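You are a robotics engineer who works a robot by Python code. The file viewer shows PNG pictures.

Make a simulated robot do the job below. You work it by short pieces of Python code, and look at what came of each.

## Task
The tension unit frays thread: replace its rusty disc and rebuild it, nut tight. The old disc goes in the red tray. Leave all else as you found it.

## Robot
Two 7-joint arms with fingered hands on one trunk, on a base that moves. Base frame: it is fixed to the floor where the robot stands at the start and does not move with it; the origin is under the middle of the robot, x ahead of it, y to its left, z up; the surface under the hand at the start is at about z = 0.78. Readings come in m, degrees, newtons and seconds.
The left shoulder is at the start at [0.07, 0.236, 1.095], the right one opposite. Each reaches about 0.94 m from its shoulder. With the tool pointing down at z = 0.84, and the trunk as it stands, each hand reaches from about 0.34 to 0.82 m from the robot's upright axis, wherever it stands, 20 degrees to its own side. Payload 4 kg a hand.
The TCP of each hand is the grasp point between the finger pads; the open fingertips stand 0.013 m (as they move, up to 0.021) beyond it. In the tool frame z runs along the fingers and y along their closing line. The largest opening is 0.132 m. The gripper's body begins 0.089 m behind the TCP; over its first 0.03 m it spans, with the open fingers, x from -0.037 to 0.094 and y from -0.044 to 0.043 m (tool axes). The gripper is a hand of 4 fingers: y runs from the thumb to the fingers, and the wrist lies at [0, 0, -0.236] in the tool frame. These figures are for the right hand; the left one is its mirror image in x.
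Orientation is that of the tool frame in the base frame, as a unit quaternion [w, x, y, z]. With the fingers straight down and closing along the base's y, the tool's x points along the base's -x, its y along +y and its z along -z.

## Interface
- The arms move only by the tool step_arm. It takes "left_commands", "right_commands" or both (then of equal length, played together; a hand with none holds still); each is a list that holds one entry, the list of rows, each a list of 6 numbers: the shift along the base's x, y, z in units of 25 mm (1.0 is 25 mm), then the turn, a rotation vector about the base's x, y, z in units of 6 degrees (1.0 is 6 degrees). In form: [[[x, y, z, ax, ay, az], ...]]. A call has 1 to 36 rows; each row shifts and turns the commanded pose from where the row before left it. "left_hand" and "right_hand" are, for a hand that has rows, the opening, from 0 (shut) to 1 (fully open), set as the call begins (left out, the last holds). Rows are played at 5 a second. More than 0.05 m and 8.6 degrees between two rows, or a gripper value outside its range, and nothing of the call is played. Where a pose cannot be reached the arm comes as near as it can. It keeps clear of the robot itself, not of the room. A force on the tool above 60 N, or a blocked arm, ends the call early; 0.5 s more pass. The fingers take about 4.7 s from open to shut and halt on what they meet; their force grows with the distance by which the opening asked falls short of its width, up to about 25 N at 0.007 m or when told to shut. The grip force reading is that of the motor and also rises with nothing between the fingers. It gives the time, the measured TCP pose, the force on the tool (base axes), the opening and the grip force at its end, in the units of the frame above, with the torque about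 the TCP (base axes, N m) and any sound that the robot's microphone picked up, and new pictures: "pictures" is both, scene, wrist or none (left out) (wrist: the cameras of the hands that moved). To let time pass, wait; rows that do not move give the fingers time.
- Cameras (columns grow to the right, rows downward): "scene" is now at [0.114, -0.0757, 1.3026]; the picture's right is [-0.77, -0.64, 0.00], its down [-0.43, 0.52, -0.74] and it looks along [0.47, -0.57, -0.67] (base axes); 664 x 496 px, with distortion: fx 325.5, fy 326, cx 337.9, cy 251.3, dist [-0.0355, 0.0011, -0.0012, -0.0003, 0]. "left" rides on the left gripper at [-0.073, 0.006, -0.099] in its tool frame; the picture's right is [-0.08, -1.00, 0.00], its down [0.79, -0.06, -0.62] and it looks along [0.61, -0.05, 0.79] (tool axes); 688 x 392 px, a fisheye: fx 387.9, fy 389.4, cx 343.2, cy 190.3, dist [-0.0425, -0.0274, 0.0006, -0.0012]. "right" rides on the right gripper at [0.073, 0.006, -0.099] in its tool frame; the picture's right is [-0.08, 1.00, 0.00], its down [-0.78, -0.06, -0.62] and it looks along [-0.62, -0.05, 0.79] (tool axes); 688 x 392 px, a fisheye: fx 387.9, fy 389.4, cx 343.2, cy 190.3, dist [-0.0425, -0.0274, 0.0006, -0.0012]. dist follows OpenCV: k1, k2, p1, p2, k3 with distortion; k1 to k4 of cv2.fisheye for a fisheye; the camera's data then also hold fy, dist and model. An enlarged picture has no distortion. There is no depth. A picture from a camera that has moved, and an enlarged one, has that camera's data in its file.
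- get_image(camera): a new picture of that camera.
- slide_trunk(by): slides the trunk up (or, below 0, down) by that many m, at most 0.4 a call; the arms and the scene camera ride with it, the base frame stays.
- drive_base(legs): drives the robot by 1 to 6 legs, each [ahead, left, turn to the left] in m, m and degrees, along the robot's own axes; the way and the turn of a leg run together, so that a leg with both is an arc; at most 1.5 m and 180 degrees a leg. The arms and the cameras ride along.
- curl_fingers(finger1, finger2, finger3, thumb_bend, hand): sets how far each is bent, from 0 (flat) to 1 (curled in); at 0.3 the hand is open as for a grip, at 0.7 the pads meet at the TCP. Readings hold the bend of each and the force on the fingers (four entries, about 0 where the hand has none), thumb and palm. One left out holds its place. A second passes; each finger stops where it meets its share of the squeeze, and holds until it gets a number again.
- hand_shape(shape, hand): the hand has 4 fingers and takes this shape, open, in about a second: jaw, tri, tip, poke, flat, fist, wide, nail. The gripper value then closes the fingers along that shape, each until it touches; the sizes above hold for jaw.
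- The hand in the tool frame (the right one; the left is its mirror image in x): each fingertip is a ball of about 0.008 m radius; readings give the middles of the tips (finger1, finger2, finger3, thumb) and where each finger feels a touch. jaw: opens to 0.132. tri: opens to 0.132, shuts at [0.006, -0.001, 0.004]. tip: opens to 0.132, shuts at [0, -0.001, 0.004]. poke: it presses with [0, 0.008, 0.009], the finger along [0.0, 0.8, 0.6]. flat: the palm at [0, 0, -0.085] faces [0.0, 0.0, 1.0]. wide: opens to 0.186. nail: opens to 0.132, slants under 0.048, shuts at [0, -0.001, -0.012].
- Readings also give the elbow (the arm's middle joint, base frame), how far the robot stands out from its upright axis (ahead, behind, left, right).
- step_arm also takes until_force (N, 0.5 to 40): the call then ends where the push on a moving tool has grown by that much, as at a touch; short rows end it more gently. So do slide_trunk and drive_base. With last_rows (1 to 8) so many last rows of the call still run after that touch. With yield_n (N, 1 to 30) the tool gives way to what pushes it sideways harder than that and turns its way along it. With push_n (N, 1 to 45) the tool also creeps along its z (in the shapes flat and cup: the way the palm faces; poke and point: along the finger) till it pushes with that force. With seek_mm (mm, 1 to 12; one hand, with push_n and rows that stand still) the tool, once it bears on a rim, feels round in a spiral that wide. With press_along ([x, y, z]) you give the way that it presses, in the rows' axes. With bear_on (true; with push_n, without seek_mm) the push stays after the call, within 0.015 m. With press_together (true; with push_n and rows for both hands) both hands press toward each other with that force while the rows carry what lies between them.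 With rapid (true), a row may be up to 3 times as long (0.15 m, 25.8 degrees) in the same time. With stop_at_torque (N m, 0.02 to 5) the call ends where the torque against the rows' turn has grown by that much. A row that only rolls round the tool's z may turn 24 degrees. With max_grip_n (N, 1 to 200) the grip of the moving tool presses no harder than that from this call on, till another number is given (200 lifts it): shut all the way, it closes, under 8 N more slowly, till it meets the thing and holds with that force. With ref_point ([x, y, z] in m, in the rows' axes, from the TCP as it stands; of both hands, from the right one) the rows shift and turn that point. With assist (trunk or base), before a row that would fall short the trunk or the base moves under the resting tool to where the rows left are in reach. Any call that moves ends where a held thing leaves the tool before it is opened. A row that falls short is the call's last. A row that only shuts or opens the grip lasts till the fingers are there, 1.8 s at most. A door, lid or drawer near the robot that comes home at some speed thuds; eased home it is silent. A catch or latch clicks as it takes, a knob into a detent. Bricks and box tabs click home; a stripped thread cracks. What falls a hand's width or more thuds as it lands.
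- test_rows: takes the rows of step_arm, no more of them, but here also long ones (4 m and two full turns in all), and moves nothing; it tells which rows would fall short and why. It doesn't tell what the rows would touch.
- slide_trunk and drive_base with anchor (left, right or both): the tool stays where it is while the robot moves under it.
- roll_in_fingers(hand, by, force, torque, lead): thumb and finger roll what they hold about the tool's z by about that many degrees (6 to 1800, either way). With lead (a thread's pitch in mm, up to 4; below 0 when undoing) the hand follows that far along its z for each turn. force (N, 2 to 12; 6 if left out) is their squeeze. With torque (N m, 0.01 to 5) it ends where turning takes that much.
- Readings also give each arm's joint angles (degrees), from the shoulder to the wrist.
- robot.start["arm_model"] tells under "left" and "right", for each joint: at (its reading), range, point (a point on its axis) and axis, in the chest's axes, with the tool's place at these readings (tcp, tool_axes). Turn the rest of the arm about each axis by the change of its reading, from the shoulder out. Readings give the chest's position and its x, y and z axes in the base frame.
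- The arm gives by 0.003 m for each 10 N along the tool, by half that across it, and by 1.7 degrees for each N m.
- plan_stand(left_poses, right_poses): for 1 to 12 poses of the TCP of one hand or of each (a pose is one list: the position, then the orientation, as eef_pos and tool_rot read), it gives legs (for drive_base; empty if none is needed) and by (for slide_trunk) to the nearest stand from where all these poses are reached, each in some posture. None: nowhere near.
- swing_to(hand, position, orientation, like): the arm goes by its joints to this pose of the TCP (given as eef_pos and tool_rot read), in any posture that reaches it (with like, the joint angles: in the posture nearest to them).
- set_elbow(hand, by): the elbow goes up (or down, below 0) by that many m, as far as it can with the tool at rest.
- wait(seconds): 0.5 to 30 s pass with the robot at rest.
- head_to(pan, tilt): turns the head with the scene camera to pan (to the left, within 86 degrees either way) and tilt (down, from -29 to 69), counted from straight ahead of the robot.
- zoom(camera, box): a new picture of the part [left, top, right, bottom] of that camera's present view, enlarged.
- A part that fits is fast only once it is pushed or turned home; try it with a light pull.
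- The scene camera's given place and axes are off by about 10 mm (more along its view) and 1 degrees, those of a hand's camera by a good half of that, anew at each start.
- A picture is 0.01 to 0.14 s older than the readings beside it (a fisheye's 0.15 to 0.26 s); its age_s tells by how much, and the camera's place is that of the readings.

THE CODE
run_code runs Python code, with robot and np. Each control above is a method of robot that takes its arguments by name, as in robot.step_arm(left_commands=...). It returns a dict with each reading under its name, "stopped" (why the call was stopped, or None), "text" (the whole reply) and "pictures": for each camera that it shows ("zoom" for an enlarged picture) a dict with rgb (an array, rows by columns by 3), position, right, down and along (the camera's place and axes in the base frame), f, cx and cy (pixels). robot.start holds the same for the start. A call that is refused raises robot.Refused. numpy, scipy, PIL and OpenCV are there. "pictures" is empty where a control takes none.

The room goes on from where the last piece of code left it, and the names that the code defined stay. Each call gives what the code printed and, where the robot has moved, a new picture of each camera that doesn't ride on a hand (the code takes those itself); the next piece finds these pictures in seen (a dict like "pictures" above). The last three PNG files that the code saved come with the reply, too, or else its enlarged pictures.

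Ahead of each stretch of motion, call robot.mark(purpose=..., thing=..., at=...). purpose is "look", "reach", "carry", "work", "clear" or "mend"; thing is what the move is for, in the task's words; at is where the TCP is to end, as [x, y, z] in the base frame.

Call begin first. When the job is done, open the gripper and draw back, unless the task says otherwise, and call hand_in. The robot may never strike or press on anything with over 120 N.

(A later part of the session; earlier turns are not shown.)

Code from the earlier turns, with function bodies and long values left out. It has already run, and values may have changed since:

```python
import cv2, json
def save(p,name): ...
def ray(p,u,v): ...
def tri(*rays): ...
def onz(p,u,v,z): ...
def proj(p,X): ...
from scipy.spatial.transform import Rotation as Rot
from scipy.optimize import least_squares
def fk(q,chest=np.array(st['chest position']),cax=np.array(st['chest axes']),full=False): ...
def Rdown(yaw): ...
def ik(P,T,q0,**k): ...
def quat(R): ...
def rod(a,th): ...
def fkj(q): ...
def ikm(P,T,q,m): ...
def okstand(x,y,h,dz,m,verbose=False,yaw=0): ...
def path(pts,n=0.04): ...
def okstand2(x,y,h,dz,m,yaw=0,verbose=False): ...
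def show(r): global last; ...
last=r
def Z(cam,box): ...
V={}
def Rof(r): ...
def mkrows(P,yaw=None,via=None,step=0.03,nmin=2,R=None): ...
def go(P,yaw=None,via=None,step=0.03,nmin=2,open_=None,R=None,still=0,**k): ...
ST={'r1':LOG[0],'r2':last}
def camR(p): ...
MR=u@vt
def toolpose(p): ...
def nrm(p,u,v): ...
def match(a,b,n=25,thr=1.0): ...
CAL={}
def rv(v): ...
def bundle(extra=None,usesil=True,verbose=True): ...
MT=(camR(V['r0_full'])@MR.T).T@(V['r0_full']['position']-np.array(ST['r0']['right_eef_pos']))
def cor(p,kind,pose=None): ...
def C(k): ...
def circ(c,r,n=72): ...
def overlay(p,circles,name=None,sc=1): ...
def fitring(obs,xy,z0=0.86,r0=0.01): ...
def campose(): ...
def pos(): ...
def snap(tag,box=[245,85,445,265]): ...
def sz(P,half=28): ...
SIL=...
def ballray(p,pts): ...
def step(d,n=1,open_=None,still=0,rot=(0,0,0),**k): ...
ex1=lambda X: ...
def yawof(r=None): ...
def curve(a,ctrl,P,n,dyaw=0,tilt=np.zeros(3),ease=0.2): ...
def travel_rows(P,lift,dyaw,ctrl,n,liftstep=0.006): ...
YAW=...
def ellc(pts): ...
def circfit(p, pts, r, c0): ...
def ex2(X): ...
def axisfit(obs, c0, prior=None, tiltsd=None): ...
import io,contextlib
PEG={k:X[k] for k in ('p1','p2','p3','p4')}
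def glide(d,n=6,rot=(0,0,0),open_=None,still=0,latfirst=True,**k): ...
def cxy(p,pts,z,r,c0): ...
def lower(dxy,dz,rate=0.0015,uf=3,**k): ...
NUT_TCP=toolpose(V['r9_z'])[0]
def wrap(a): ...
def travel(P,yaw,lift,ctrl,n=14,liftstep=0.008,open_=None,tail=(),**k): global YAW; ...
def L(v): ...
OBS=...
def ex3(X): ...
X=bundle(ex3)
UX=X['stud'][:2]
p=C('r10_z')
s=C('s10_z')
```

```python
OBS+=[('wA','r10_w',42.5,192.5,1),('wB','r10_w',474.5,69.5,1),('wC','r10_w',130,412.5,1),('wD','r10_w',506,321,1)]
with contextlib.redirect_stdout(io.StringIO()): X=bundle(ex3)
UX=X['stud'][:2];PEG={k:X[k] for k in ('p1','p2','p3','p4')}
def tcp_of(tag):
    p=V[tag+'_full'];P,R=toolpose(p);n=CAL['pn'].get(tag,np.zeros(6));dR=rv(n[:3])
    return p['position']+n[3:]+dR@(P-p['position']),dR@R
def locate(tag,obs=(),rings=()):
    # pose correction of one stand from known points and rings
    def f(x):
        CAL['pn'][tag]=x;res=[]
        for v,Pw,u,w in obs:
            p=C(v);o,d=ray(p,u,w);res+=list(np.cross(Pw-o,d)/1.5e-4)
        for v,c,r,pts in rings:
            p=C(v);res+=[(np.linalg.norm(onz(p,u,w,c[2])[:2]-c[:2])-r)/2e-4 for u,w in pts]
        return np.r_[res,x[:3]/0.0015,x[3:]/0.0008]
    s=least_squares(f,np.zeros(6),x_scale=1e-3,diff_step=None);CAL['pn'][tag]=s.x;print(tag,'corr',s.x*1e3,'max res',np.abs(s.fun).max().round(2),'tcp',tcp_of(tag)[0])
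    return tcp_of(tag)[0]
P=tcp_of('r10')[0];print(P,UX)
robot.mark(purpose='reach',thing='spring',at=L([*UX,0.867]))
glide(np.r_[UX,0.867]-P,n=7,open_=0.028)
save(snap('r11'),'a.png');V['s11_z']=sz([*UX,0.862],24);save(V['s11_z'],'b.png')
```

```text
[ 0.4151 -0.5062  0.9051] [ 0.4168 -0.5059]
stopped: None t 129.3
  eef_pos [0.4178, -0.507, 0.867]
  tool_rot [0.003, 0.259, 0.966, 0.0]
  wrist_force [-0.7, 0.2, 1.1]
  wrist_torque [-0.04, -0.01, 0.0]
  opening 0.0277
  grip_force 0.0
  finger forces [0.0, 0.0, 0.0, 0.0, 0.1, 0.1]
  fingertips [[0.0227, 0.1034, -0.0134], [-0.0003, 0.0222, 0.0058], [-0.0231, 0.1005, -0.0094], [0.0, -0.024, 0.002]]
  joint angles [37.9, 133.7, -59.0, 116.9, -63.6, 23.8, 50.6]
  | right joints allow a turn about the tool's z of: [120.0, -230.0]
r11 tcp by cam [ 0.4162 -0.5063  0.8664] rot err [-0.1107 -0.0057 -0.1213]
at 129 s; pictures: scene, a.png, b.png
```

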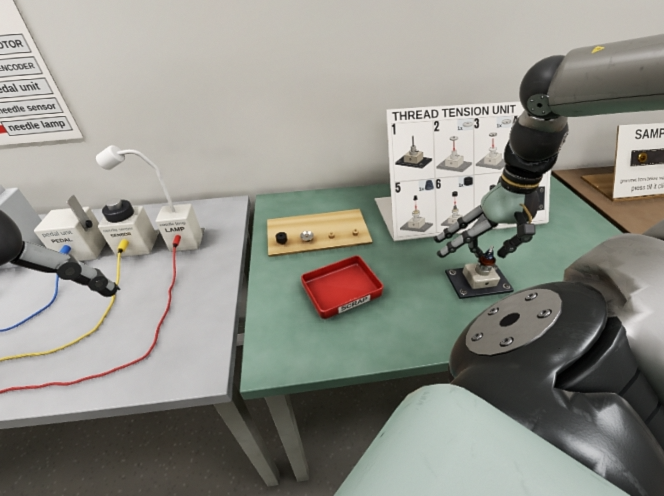

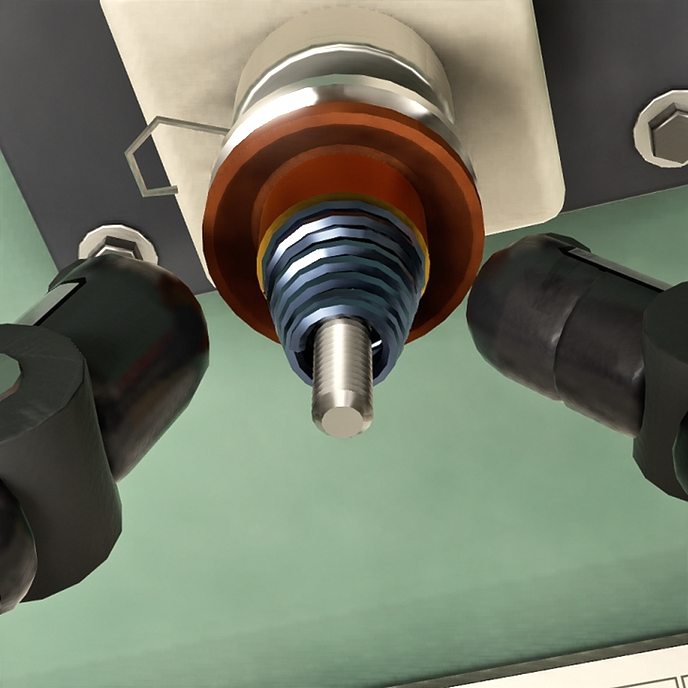

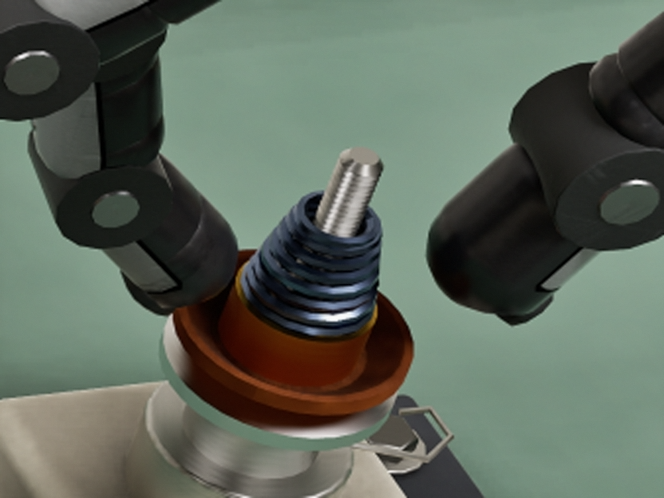

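```python
P=locate('r11',[('r11_z',X['stud'],342.5,421.5)],[('r11_z',np.r_[UX,0.8467],0.0165,[(203,230),(484,235),(343,112)]),('r11_z',np.r_[UX,0.8526],0.0098,[(257,265),(430,265),(343,193)])])
d=np.r_[UX,0.867]-P;print(d)
assert np.linalg.norm(d)<0.002
step(d,open_=0,still=3,max_grip_n=5)
save(snap('r12'),'a.png');V['s12_z']=sz([*UX,0.862],24);save(V['s12_z'],'b.png')
```

```text
r11 corr [-0.1289 -0.412   0.0231  0.6639 -0.3432  1.3479] max res 1.68 tcp [ 0.4169 -0.5066  0.8678]
[-0.      0.0008 -0.0008]
stopped: None t 130.6
  eef_pos [0.4181, -0.5047, 0.8655]
  tool_rot [0.001, 0.259, 0.966, 0.0]
  wrist_force [0.2, 0.4, -0.3]
  wrist_torque [0.01, 0.01, 0.02]
  opening 0.0132
  grip_force 5.0
  finger forces [0.0, 4.2, 0.0, 0.1, 4.2, 0.0]
  fingertips [[0.0225, 0.0975, -0.0083], [-0.0001, 0.0129, 0.0057], [-0.0227, 0.098, -0.0086], [0.0002, -0.0169, 0.0044]]
  joint angles [37.7, 133.4, -58.9, 117.0, -63.6, 23.6, 50.8]
  | right_mean force: [0.1, -0.2, -0.09] | right_touch: [-, [0.0005, 0.0076, 0.0065], -, [-0.0009, -0.0093, 0.0033]] | right joints allow a turn about the tool's z of: [120.0, -230.0]
r12 tcp by cam [ 0.4182 -0.5066  0.8654] rot err [-0.2048 -0.0433 -0.1327]
at 131 s; pictures: scene, a.png, b.png
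```

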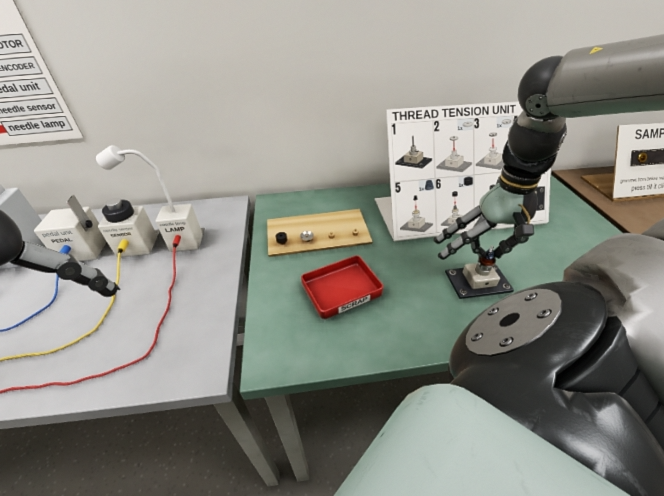

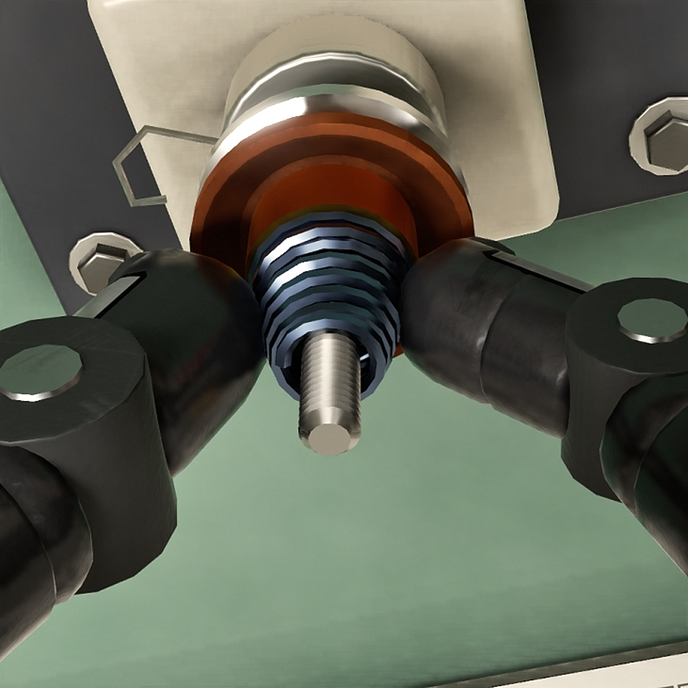

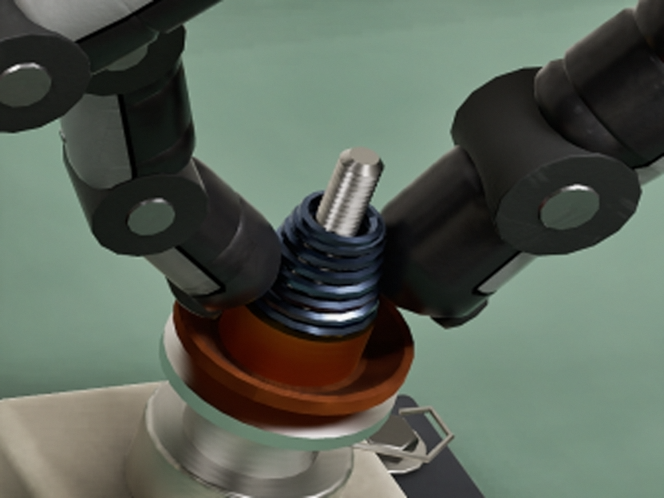

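```python
P12=locate('r12',[('r12_z',X['stud'],329,439.5),('r12_z',X['wC'],107,264)],[('r12_z',np.r_[UX,0.8467],0.0165,[(191,240),(473,238),(333,121)])])
robot.mark(purpose='carry',thing='spring',at=L(PEG['p3']+[0,0,0.009]))
step([0,0,0.036],n=7)
save(snap('r13'),'a.png');V['s13_z']=sz([*UX,0.885],28);save(V['s13_z'],'b.png')
```

```text
r12 corr [ 0.6705 -1.3979  1.2812 -0.4958  0.8042 -0.4702] max res 1.49 tcp [ 0.4179 -0.5057  0.865 ]
stopped: None t 132.3
  eef_pos [0.4157, -0.5046, 0.9028]
  tool_rot [0.002, 0.259, 0.966, -0.001]
  wrist_force [0.0, -0.4, 0.0]
  wrist_torque [-0.01, 0.01, 0.01]
  opening 0.0123
  grip_force 4.8
  finger forces [0.1, 4.4, 0.1, 0.0, 4.4, 0.0]
  fingertips [[0.0228, 0.0843, 0.001], [-0.0001, 0.0129, 0.0057], [-0.0229, 0.0827, 0.0019], [0.0002, -0.0169, 0.0044]]
  joint angles [36.9, 136.5, -54.3, 116.2, -66.7, 28.2, 49.6]
  | right_touch: [-, [0.0007, 0.0082, 0.0067], -, [-0.0016, -0.0091, 0.0043]] | right joints allow a turn about the tool's z of: [120.0, -220.0]
r13 tcp by cam [ 0.4173 -0.5055  0.9035] rot err [-0.2094 -0.1743 -0.2141]
at 132 s; pictures: scene, a.png, b.png
```

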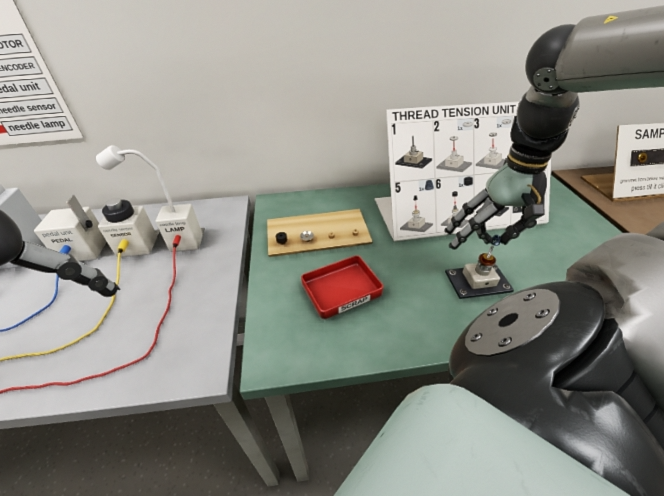

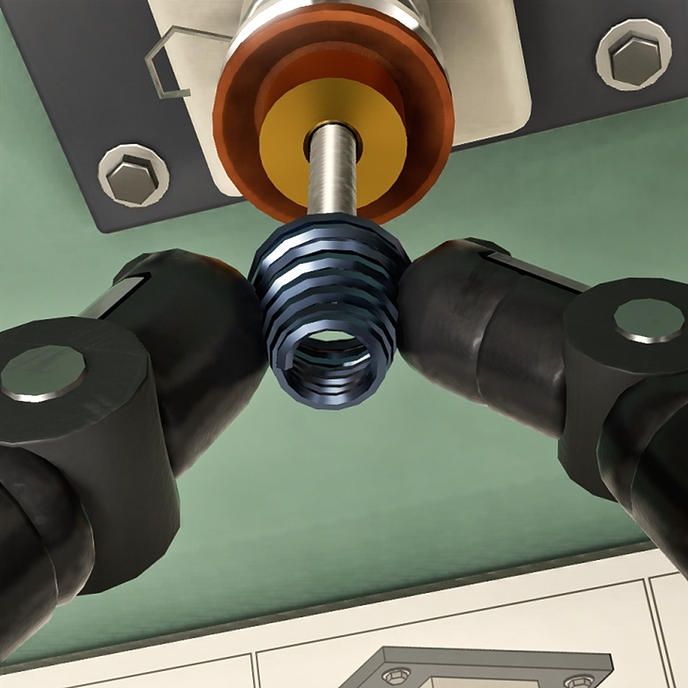

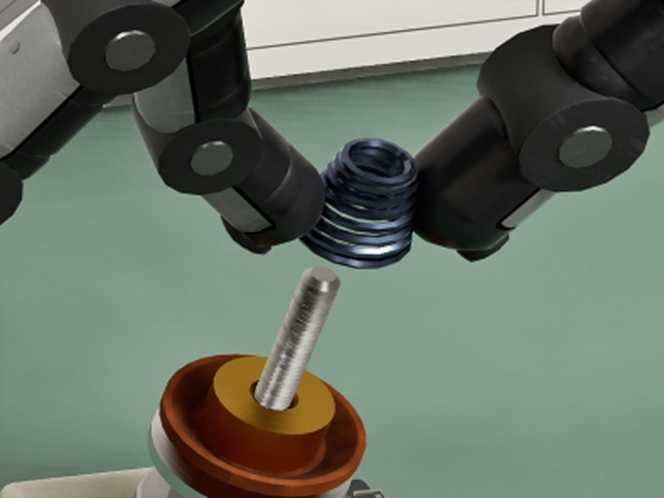

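```python
P,R=tcp_of('r12');SPR_T=R.T@(np.r_[UX,0.8526]-P);print('spring bottom in tool',SPR_T)
P13=locate('r13',[('r13_z',X['wD'],633.5,55),('r13_z',X['wC'],134,176)],[('r13_z',np.r_[UX,0.8526],0.0098,[(259,145),(407,145),(333,78)])])
print('spacer hole',fitring([(C('r13_z'),[(304,144),(361,144),(332,120)])],UX,0.85,0.0035))
p=C('r13_z');R13=tcp_of('r13')[1];sb=P13+R13@SPR_T
print('spring top ring',fitring([(p,[(270,362),(388,362),(328,410),(331,316)])],sb[:2],0.905,0.006),'bottom',sb)
T=PEG['p3']+[0,0,0.022]-Rdown(25)@SPR_T
travel(T,25,0,[P13+[0.03,0.05,0.03],T+[-0.07,-0.02,0.07]],n=15)
save(snap('r14',[265,60,425,220]),'a.png');V['s14_z']=sz(PEG['p3']+[0,0.005,0.015],24);save(V['s14_z'],'b.png')
def zat(tag,name,Pw,half):
    u=proj(cor(V[tag+'_full'],'r'),Pw);u=np.clip(u,[half,half],[688-half,392-half]);V[tag+'_'+name]=Z('right',[u[0]-half,u[1]-half,u[0]+half,u[1]+half]);return V[tag+'_'+name]
save(zat('r14','peg',PEG['p3']-[0,0,0.005],34),'c.png')
```

```text
spring bottom in tool [ 0.0009 -0.0007  0.0124]
r13 corr [ 1.332   1.0422  0.2844 -0.262   0.557  -3.5118] max res 4.39 tcp [ 0.4169 -0.5048  0.8999]
spacer hole (array([0.8525, 0.0038]), np.float64(0.04648287025425801))
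spring top ring (array([0.9034, 0.006 ]), np.float64(0.07140081091391165)) bottom [ 0.4159 -0.505   0.8875]
stopped: None t 135.8
  eef_pos [0.6939, -0.2905, 0.8344]
  tool_rot [-0.003, -0.219, 0.976, 0.003]
  wrist_force [-0.7, -0.6, 0.1]
  wrist_torque [-0.01, 0.02, -0.03]
  opening 0.0123
  grip_force 4.8
  finger forces [0.0, 4.3, 0.1, 0.0, 4.4, 0.1]
  fingertips [[0.0225, 0.0831, 0.0023], [-0.0001, 0.0129, 0.0057], [-0.0237, 0.0821, 0.0022], [0.0002, -0.0169, 0.0044]]
  joint angles [-41.2, 135.6, 8.8, 84.4, -50.1, 36.4, 25.5]
  | right_touch: [-, [0.001, 0.0076, 0.0061], -, [-0.0015, -0.0094, 0.0051]] | right joints allow a turn about the tool's z of: [160.0, -210.0]
r14 tcp by cam [ 0.6944 -0.292   0.8331] rot err [0.1884 0.3474 0.1246]
at 136 s; pictures: scene, a.png, b.png, c.png
```

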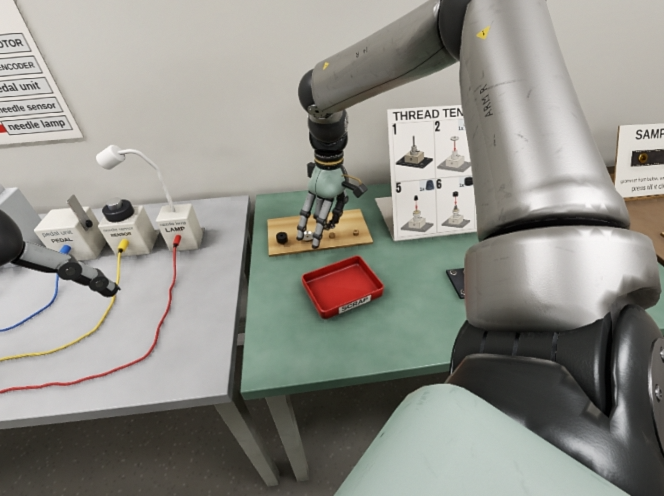

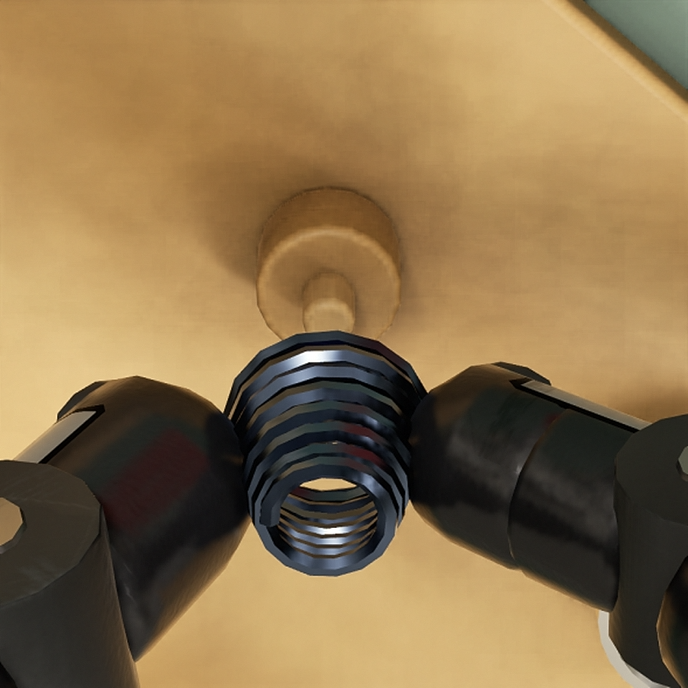

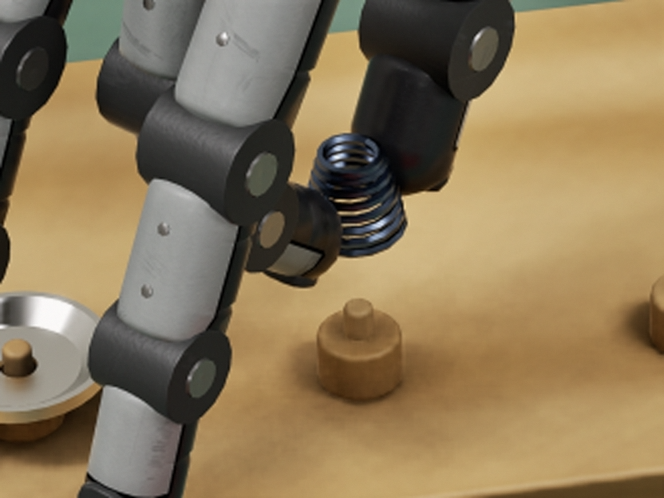

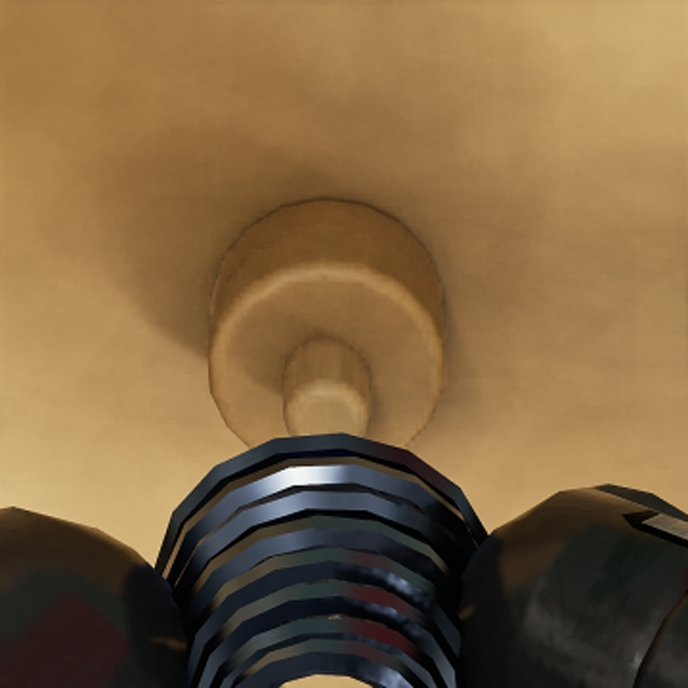

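```python
p=C('r14_z');s=C('s14_z')
pin,e=tri(ray(C('r14_peg'),326.5,415),ray(s,358.5,306));top,e2=tri(ray(p,327,517),ray(s,348,153));print('pin',pin,e,'spring top',top,e2)
P,R=toolpose(V['r14_z']);print('bottom by in-hand',P+R@SPR_T,'top by in-hand',P+R@(SPR_T-[0,0,0.0159]))
print('ped by size',circfit(C('r14_peg'),[(208,368),(445,368),(326,263),(228,425),(428,422)],0.0073,PEG['p3']), 'ref',circfit(C('r7_peg'),[(236,308),(459,308),(348,208),(345,410)],0.0073,PEG['p1']))
g=Z('right',[265,60,425,220]);print('same picture?',np.abs(cv2.blur(g['rgb'],(5,5)).astype(int)-cv2.blur(V['r14_z']['rgb'],(5,5))).max(),g['age_s'],g['position'],V['r14_z']['position'])
```

```text
pin [ 0.6942 -0.293   0.8016] [0.0003846719883427127, 0.00038467198834265176] spring top [ 0.695  -0.2925  0.8344] [3.262898842113429e-05, 3.26289884212948e-05]
bottom by in-hand [ 0.6937 -0.293   0.8207] top by in-hand [ 0.6938 -0.293   0.8366]
ped by size (array([ 0.6936, -0.2931,  0.7978]), np.float64(0.048428605958257195)) ref (array([ 0.7282, -0.1785,  0.7975]), np.float64(0.043652733232891865))
same picture? 3 0.173 [ 0.6259 -0.3184  0.9316] [ 0.6259 -0.3184  0.9316]
at 136 s; pictures: 147_zoom.png
```

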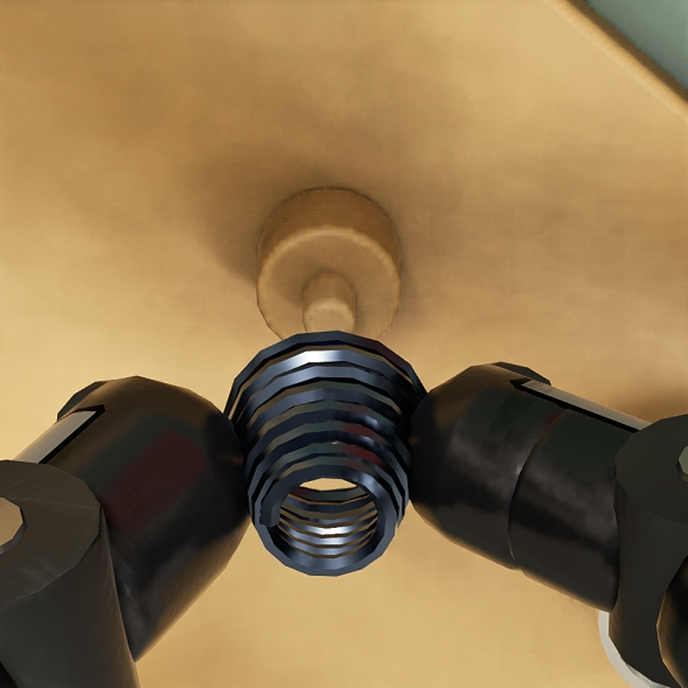

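```python
def settle(dxy,fast,slow,rate=0.0015,uf=2.5,rot=(0,0,0),**k):
    n=max(2,int(np.ceil(fast/0.004)));rows=[[dxy[0]/n/0.025,dxy[1]/n/0.025,-fast/n/0.025,*(np.array(rot)/n/6)] for i in range(n)]
    m=int(np.ceil(slow/rate));rows+=[[0,0,-slow/m/0.025,0,0,0]]*m
    r=robot.step_arm(right_commands=[[L(q) for q in rows]],until_force=uf,**k);show(r);return r
settle([-0.0004,-0.0002],0.013,0.0115)
save(snap('r15',[265,60,425,220]),'a.png');V['s15_z']=sz(PEG['p3']+[0,0.005,0.015],24);save(V['s15_z'],'b.png')
```

```text
stopped: None t 138.5
  eef_pos [0.694, -0.2918, 0.8098]
  tool_rot [-0.001, -0.217, 0.976, 0.003]
  wrist_force [0.0, 0.1, -0.3]
  wrist_torque [-0.03, -0.02, -0.01]
  opening 0.0123
  grip_force 4.4
  finger forces [0.1, 4.3, 0.1, 0.0, 4.5, 0.0]
  fingertips [[0.0225, 0.0831, 0.0023], [-0.0001, 0.0129, 0.0057], [-0.0237, 0.0821, 0.0022], [0.0002, -0.0169, 0.0044]]
  joint angles [-44.0, 134.7, 9.4, 84.2, -48.2, 34.5, 26.3]
  | right_touch: [-, [0.001, 0.0079, 0.006], -, [-0.0014, -0.0089, 0.0048]] | right joints allow a turn about the tool's z of: [160.0, -210.0]
r15 tcp by cam [ 0.6957 -0.2926  0.8085] rot err [0.1696 0.2755 0.0566]
at 139 s; pictures: scene, a.png, b.png
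```

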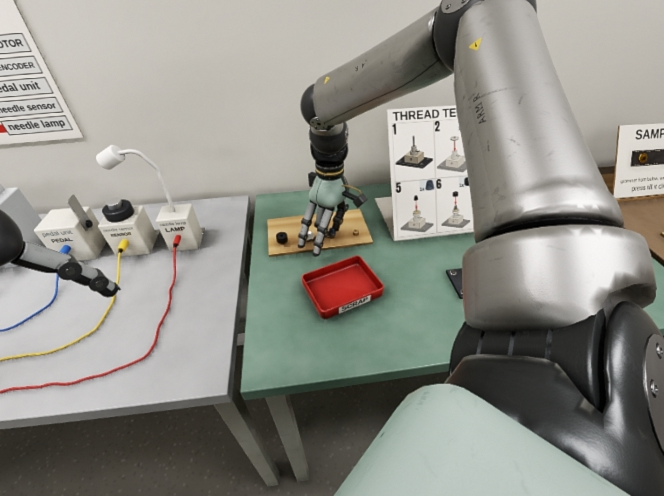

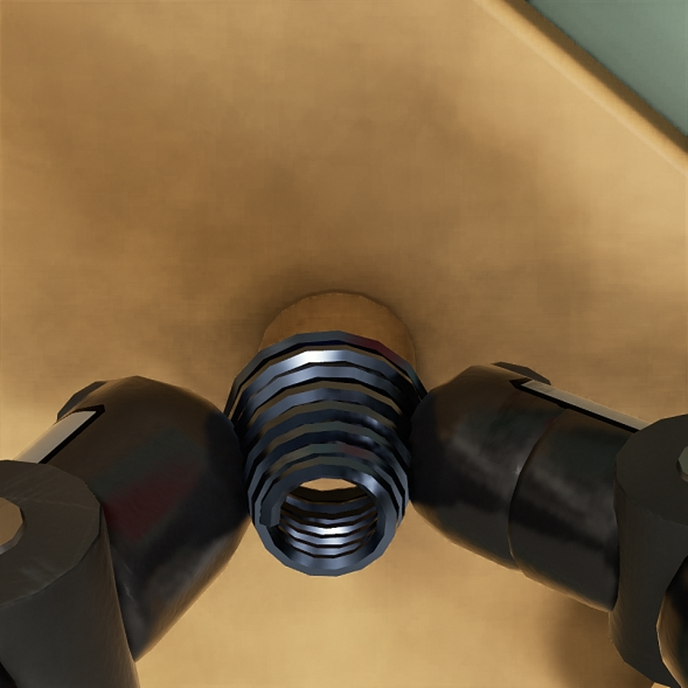

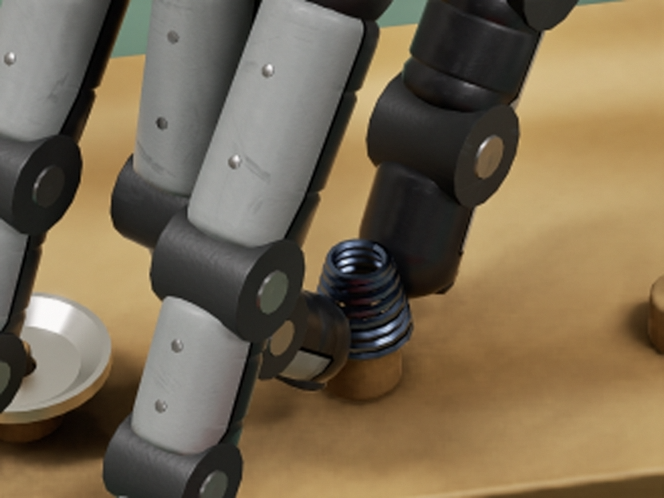

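```python
lower([-0.0005,0.0006],-0.0028,rate=0.001,uf=1.5)
save(snap('r16',[265,60,425,220]),'a.png');V['s16_z']=sz(PEG['p3']+[0,0.005,0.015],24);save(V['s16_z'],'b.png')
```

```text
stopped: stopped in row 3 (right hand): the force on the tool changed by as much as was asked; the commanded pose now lies on the row's line, as far along as the tool got t 139.6
  eef_pos [0.6948, -0.2905, 0.8103]
  tool_rot [-0.001, -0.217, 0.976, 0.003]
  wrist_force [0.0, 0.0, 2.2]
  wrist_torque [0.0, 0.03, -0.01]
  opening 0.0117
  grip_force 4.9
  finger forces [0.0, 4.9, 0.1, 0.1, 5.1, 0.1]
  fingertips [[0.0234, 0.083, 0.0013], [0.0006, 0.0141, 0.0055], [-0.0236, 0.0834, 0.0017], [-0.0003, -0.0159, 0.0035]]
  joint angles [-44.1, 134.7, 9.5, 84.2, -48.2, 34.4, 26.3]
  | right_touch: [-, [0.0004, 0.0071, 0.0058], -, [-0.001, -0.0094, 0.0033]] | right joints allow a turn about the tool's z of: [160.0, -210.0] | stopped in row 3 (right hand): the force on the tool changed by as much as was asked; the commanded pose now lies on the row's line, as far along as the tool got
r16 tcp by cam [ 0.6961 -0.2919  0.8096] rot err [ 0.0686  0.2725 -0.0057]
at 140 s; pictures: scene, a.png, b.png
```

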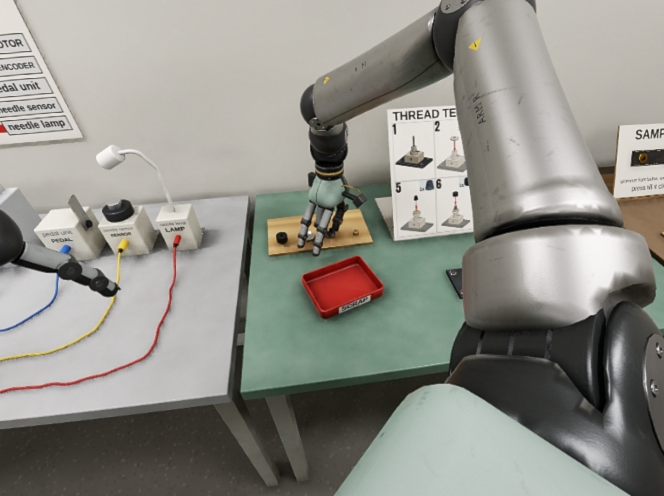

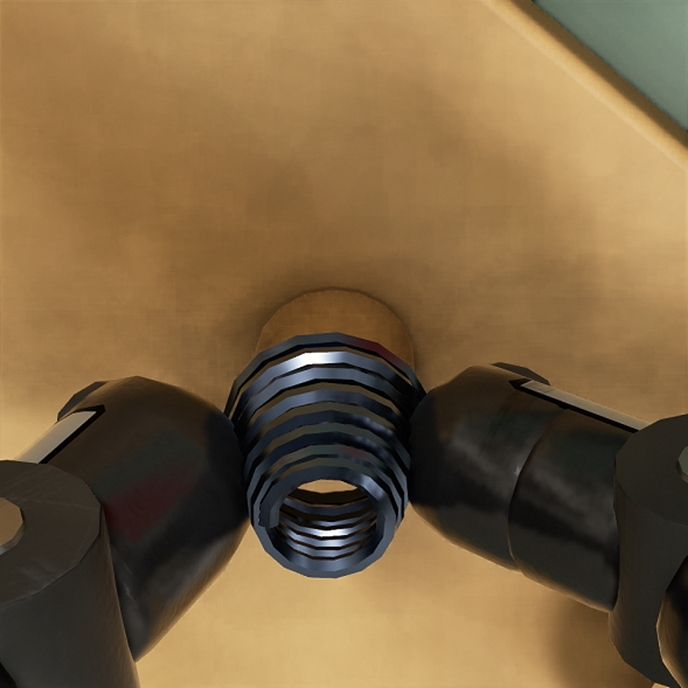

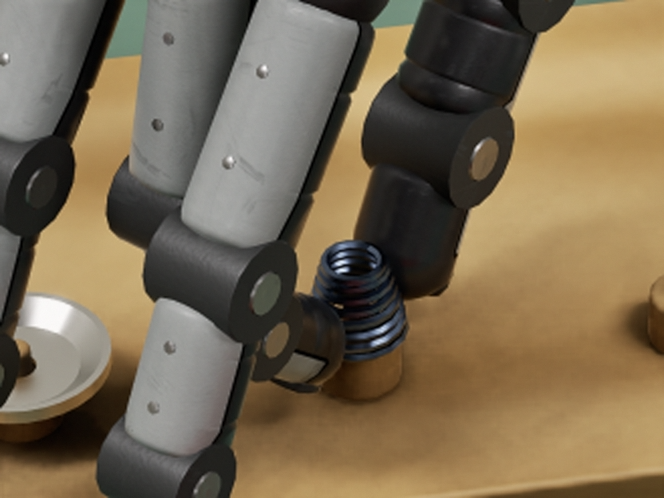

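```python
SPR_TCP=np.mean([toolpose(V['r16_z'])[0],last['right_eef_pos']],axis=0)
robot.mark(purpose='clear',thing='spring',at=L(SPR_TCP+[0,0,0.03]))
step([0,0,0],open_=0.03,still=1)
assert last['right_opening']>0.026
step([0,0,0.035],n=3)
V['s17_z']=sz(PEG['p3']+[0,0.005,0.015],24);save(V['s17_z'],'c.png')
robot.mark(purpose='reach',thing='spacer',at=L([*UX,0.845]))
r=robot.hand_shape(shape='nail',hand='right');show(r)
a=pos()
travel([*UX,0.90],-30,0,[a+[-0.04,-0.01,0.06],[*(UX+[0.03,0.05]),0.935]],n=15,open_=0.031)
save(snap('r18',[235,45,455,265]),'a.png');V['s18_z']=sz([*UX,0.885],34);save(V['s18_z'],'b.png')
```

```text
stopped: None t 141.5
  eef_pos [0.6946, -0.2905, 0.8098]
  tool_rot [-0.001, -0.217, 0.976, 0.003]
  wrist_force [0.0, -0.8, -0.6]
  wrist_torque [0.05, -0.01, -0.01]
  opening 0.0297
  grip_force 0.0
  finger forces [0.1, 0.0, 0.0, 0.1, 0.0, 0.1]
  fingertips [[0.0232, 0.1001, -0.0103], [0.0003, 0.0231, 0.0055], [-0.0227, 0.0997, -0.0098], [-0.0006, -0.0243, 0.0042]]
  joint angles [-44.1, 134.7, 9.5, 84.3, -48.2, 34.4, 26.4]
  | right_mean force: [0.23, -0.31, 0.51] | right joints allow a turn about the tool's z of: [160.0, -210.0]
stopped: None t 142.6
  eef_pos [0.6933, -0.2908, 0.8451]
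  tool_rot [-0.001, -0.217, 0.976, 0.003]
  wrist_force [0.3, -0.5, -0.1]
  wrist_torque [-0.03, -0.01, 0.02]
  opening 0.0297
  grip_force 0.0
  finger forces [0.0, 0.0, 0.1, 0.0, 0.1, 0.0]
  fingertips [[0.0232, 0.1001, -0.0103], [0.0003, 0.0231, 0.0055], [-0.023, 0.1011, -0.0108], [-0.0006, -0.0243, 0.0042]]
  joint angles [-39.4, 135.9, 8.2, 84.7, -51.1, 37.2, 25.0]
  | right joints allow a turn about the tool's z of: [160.0, -210.0]
stopped: None t 143.5
  eef_pos [0.6935, -0.2911, 0.8446]
  tool_rot [-0.001, -0.217, 0.976, 0.003]
  wrist_force [0.0, -0.5, 0.1]
  wrist_torque [0.0, -0.01, 0.03]
  opening 0.124
  grip_force 0.0
  finger forces [0.0, 0.0, 0.0, 0.0, 0.0, 0.0]
  fingertips [[0.0232, 0.1001, -0.0103], [0.0002, 0.0717, 0.0053], [-0.023, 0.1011, -0.0108], [-0.0005, -0.0716, 0.0053]]
  joint angles [-39.5, 135.9, 8.2, 84.6, -51.1, 37.3, 25.0]
stopped: None t 147.0
  eef_pos [0.4187, -0.5026, 0.9028]
  tool_rot [0.004, 0.255, 0.967, 0.001]
  wrist_force [-0.8, -0.4, 0.8]
  wrist_torque [0.01, -0.03, 0.02]
  opening 0.0321
  grip_force 0.1
  finger forces [0.0, 0.0, 0.0, 0.0, 0.0, 0.1]
  fingertips [[0.0232, 0.1001, -0.0103], [0.0006, 0.0231, -0.011], [-0.023, 0.1011, -0.0108], [0.0003, -0.0249, -0.0114]]
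  joint angles [37.9, 135.8, -54.3, 116.4, -67.5, 27.5, 49.3]
  | right joints allow a turn about the tool's z of: [120.0, -230.0]
r18 tcp by cam [ 0.4186 -0.505   0.9005] rot err [-0.0699 -0.3302  0.3061]
at 147 s; pictures: scene, c.png, a.png, b.png
```

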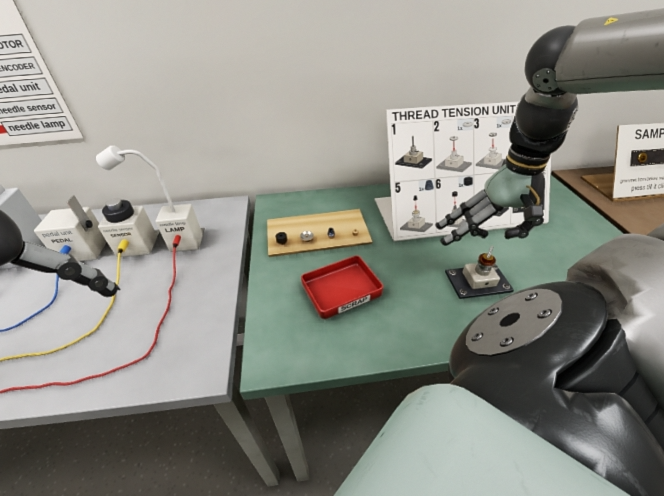

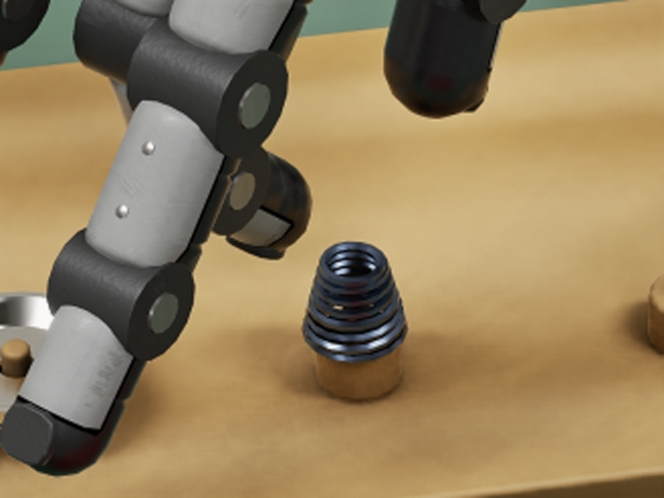

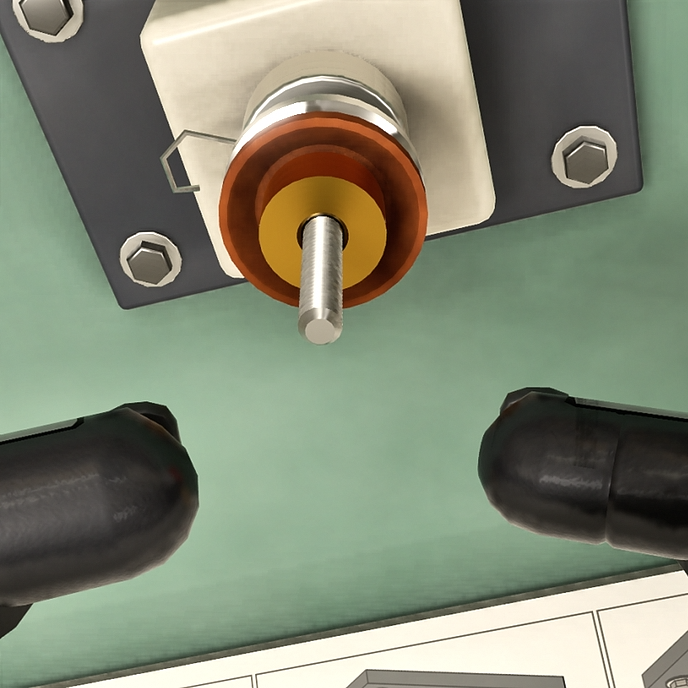

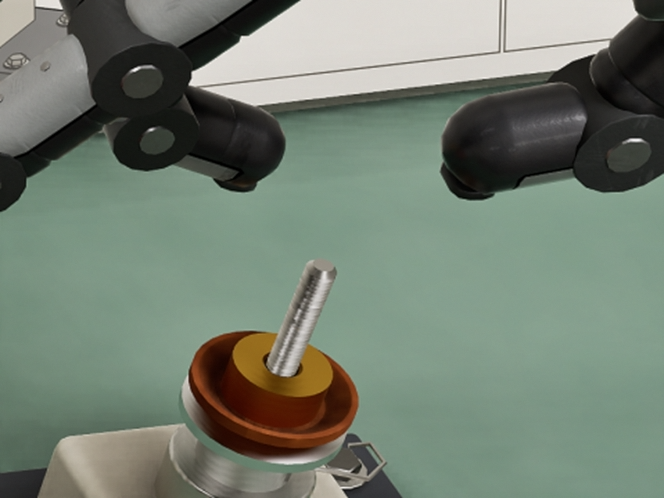

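```python
V['r18_w']=Z('right',[245,15,485,195])
def ball_in_tool(v,pts,xz=None,r=None):
    p=cor(V[v],'r');P,R=toolpose(V[v]);D=np.array([ray(p,*q)[1] for q in pts]);a=np.linalg.lstsq(D,np.ones(len(D)),rcond=None)[0];ca=1/np.linalg.norm(a);d=R.T@(a*ca);o=R.T@(p['position']-P)
    t=-o[0]/d[0];return o+d*t,t*np.sqrt(1-ca*ca)
print(ball_in_tool('r18_z',[(500,412),(485,432),(478,465),(483,488),(497,508),(515,523)]),ball_in_tool('r18_z',[(150,417),(180,440),(195,470),(199,500),(192,530),(176,553),(155,568)]))
OBS+=[('stud','r18_z',319.5,331,1.2),('stud','s18_z',323,265.5,1.2),('wC','r18_z',151,259,1),('wD','r18_z',584.5,157,1),
('stud','r11_z',342.5,421.5,1.2),('stud','r12_z',329,439.5,1.2),('wC','r12_z',107,264,2),('p3','r14_peg',326.5,415,2.5),('p3','s14_z',358.5,306,1.5),('p2','s14_z',17,346,1.5)]
P=locate('r18',[('r18_z',X['stud'],319.5,331),('r18_z',X['wC'],151,259),('r18_z',X['wD'],584.5,157)])
p=C('r18_z');print('spacer',circfit(p,[(259,234),(387,234),(323,176),(298,286),(345,287)],0.0098,np.r_[UX,.85]),fitring([(p,[(259,234),(387,234),(323,176),(298,286),(345,287)])],UX),'rim',fitring([(p,[(219,212),(428,212),(323,119),(298,305),(346,305)])],UX))
save(V['r18_w'],'a.png')
```

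```text
(array([ 0.    ,  0.0232, -0.0108]), np.float64(0.007561431275885066)) (array([ 0.    , -0.0249, -0.0122]), np.float64(0.00948451756455546))
r18 corr [ 0.3185 -0.1859  0.2103 -0.9722  1.544   0.4559] max res 1.93 tcp [ 0.4177 -0.5035  0.901 ]
spacer (array([ 0.4173, -0.5062,  0.8514]), np.float64(0.11156290272836857)) (array([0.8526, 0.0097]), np.float64(0.1612456795971346)) rim (array([0.8468, 0.0163]), np.float64(0.2581784684014335))
at 147 s; pictures: a.png
```

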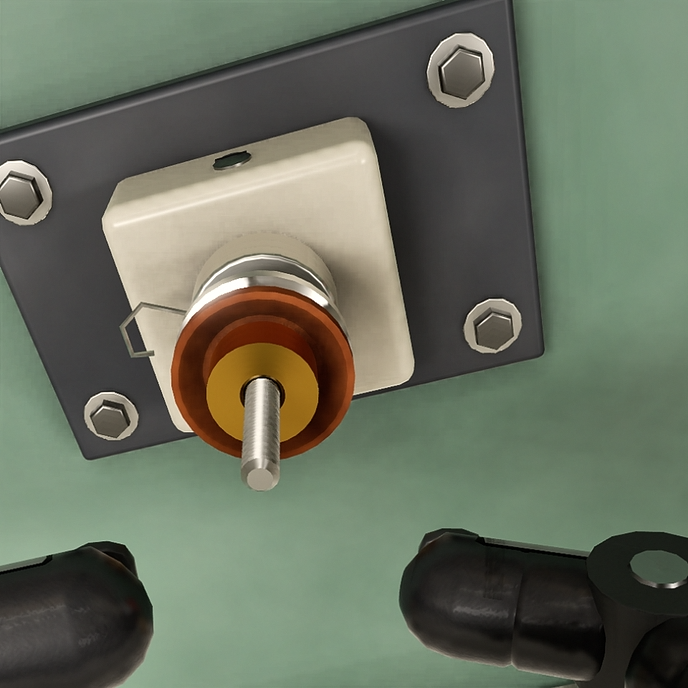

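```python
import inspect
OBS+=[('wB','r18_w',461,69.5,1),('wC','r18_w',111,416,1),('wD','r18_w',493,325.5,1),('wA','r18_w',21,192,1.3)]
SIL+=[('r18_z',1,[(500,412),(485,432),(478,465),(483,488),(497,508),(515,523)]),('r18_z',3,[(180,440),(195,470),(199,500),(192,530),(176,553),(155,568)])]
def bundle2(extra):
    names=sorted({o[0] for o in OBS});poses=sorted({o[1].split('_')[0] for o in OBS}|{s[0].split('_')[0] for s in SIL})
    D=np.array([nrm(V[o[1]],o[2],o[3]) for o in OBS]);D=D[:,:2]/D[:,2:];CR=np.array([camR(V[o[1]]) for o in OBS]);O=np.array([V[o[1]]['position'] for o in OBS])
    W=np.array([V[o[1]]['f']/o[4] for o in OBS]);ip=[poses.index(o[1].split('_')[0]) for o in OBS];ix=[names.index(o[0]) for o in OBS];ic=[int(o[1][0]=='s') for o in OBS]
    DS=[np.array([nrm(V[v],*q) for q in pts]) for v,i,pts in SIL]
    X0=[X[n] if n in X else tri(*[ray(C(o[1]),o[2],o[3]) for o in OBS if o[0]==n])[0] for n in names]
    n1=14;n2=n1+6*len(poses);n3=n2+3*len(SIL);x0=np.r_[np.zeros(12),0.0082,0.0098,np.zeros(n3-n1),np.ravel(X0)]
    ps=np.array([[0.0012]*3+[0.0008]*3 if k[1:]!='0' else [0.003]*3+[0.0015]*3 for k in poses])
    def f(x):
        XX=x[n3:].reshape(-1,3);Xd=dict(zip(names,XX));pn=x[n1:n2].reshape(-1,6);tn=x[n2:n3].reshape(-1,3);c=x[:12].reshape(2,6)
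        dR=Rot.from_rotvec(c[:,:3].copy()).as_matrix();R=Rot.from_rotvec(pn[:,:3].copy()).as_matrix()[ip]@CR
        y=np.einsum('nji,nj->ni',R@dR[ic],XX[ix]-O-np.einsum('nij,nj->ni',R,c[ic,3:])-pn[ip,3:]);res=list(((y[:,:2]/y[:,2:]-D)*W[:,None]).ravel())
        for (v,i,pts),ds,t in zip(SIL,DS,tn):
            cc=np.array(ST[v.split('_')[0]]['right_fingertips'][i])+t;yy=dR[0].T@(MR.T@(cc-MT)-c[0,3:]);res+=list((np.linalg.norm(np.cross(ds,yy),axis=1)-(x[13] if i==3 else x[12]))/1.5e-4)
        res+=list(tn.ravel()/0.0005)+list(x[0:3]/0.01)+list(x[3:6]/0.006)+list(x[6:9]/0.017)+list(x[9:12]/0.012)+[(x[12]-.0085)/.001,(x[13]-.0095)/.001]+list((pn/ps).ravel())
        res+=[(Xd[k][2]-Xd['wA'][2])/1e-4 for k in ('wB','wC','wD')]+list((Xd['wA']+Xd['wD']-Xd['wB']-Xd['wC'])[:2]/1e-4)+[(Xd['wB']-Xd['wA'])@(Xd['wC']-Xd['wA'])/1e-5]+list(((Xd['wA']+Xd['wD'])/2-Xd['stud'])[:2]/1e-4)
        return np.array(res+extra(Xd))
    s=least_squares(f,x0,x_scale=1e-3,max_nfev=30);x=s.x;sd=np.sqrt(np.diag(np.linalg.inv(s.jac.T@s.jac)));Xd=dict(zip(names,x[n3:].reshape(-1,3)))
    print('cost',s.cost,len(s.fun)-len(x),'hand',np.degrees(x[:3]),x[3:6]*1000,'sd',sd[3:6]*1000)
    for o,e in zip(OBS,s.fun[:2*len(OBS)].reshape(-1,2)):
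        if np.linalg.norm(e)>2:print('res',o,e)
    CAL.update(r=(rv(x[0:3]),x[3:6]),s=(rv(x[6:9]),x[9:12]),pn=dict(zip(poses,x[n1:n2].reshape(-1,6))));return Xd
X=bundle2(ex3);UX=X['stud'][:2];PEG={k:X[k] for k in ('p1','p2','p3','p4')};print(X['stud'],X['wA'],PEG)
for t in ('r10','r11','r12','r18'):print(t,tcp_of(t)[0],CAL['pn'][t]*1e3)
p=C('r18_z');(ZSP,RSP),_=fitring([(p,[(259,234),(387,234),(323,176),(298,286),(345,287)])],UX);(ZRIM,RRIM),_=fitring([(p,[(219,212),(428,212),(323,119),(298,305),(346,305)])],UX);print(ZSP,RSP,ZRIM,RRIM)
P,R=tcp_of('r18')
glide(np.r_[UX,ZRIM+0.004]-P,n=8,open_=0.021,rot=Rot.from_matrix(Rdown(-30)@R.T).as_rotvec(degrees=True))
save(snap('r19',[265,120,425,280]),'a.png');V['s19_z']=sz([*UX,0.856],22);save(V['s19_z'],'b.png')
```

```text
cost 43.30353056045124 183 hand [ 0.294  -0.4178 -0.1726] [ 0.8218  2.9305 -9.1914] sd [0.2547 0.3146 0.4548]
[ 0.4168 -0.5058  0.8805] [ 0.3741 -0.5416  0.7868] {'p1': array([ 0.7295, -0.1783,  0.8016]), 'p2': array([ 0.7115, -0.2355,  0.8018]), 'p3': array([ 0.6932, -0.2928,  0.8015]), 'p4': array([ 0.6754, -0.3503,  0.8016])}
r10 [ 0.4152 -0.5063  0.9052] [ 0.3148 -0.5717  0.2761  1.037   0.7997  0.4558]
r11 [ 0.4173 -0.5071  0.8675] [-0.2438 -0.3499 -0.0047  1.0729 -0.762   1.066 ]
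r12 [ 0.4181 -0.5061  0.8647] [ 0.3378 -0.1521  0.2301 -0.1053  0.4821 -0.7138]
r18 [ 0.4178 -0.5037  0.9008] [ 0.2844  0.2958 -0.0664 -0.7801  1.3051  0.2895]
0.8527119882800025 0.009712354723388682 0.8469349322135691 0.01623379913978595
stopped: None t 149.1
  eef_pos [0.4163, -0.5077, 0.8519]
  tool_rot [0.002, 0.26, 0.966, -0.001]
  wrist_force [0.1, -0.5, -0.4]
  wrist_torque [-0.03, 0.02, -0.01]
  opening 0.0204
  grip_force 0.0
  finger forces [0.2, 0.1, 0.0, 0.2, 0.0, 0.1]
  fingertips [[0.0228, 0.0981, -0.0072], [-0.001, 0.0182, -0.0109], [-0.0228, 0.0972, -0.0064], [0.0007, -0.0202, -0.0121]]
  joint angles [39.2, 132.0, -61.3, 116.9, -63.2, 21.5, 50.5]
  | right joints allow a turn about the tool's z of: [120.0, -230.0]
r19 tcp by cam [ 0.4162 -0.5089  0.8504] rot err [-0.1559  0.0068 -0.0845]
at 149 s; pictures: scene, a.png, b.png
```

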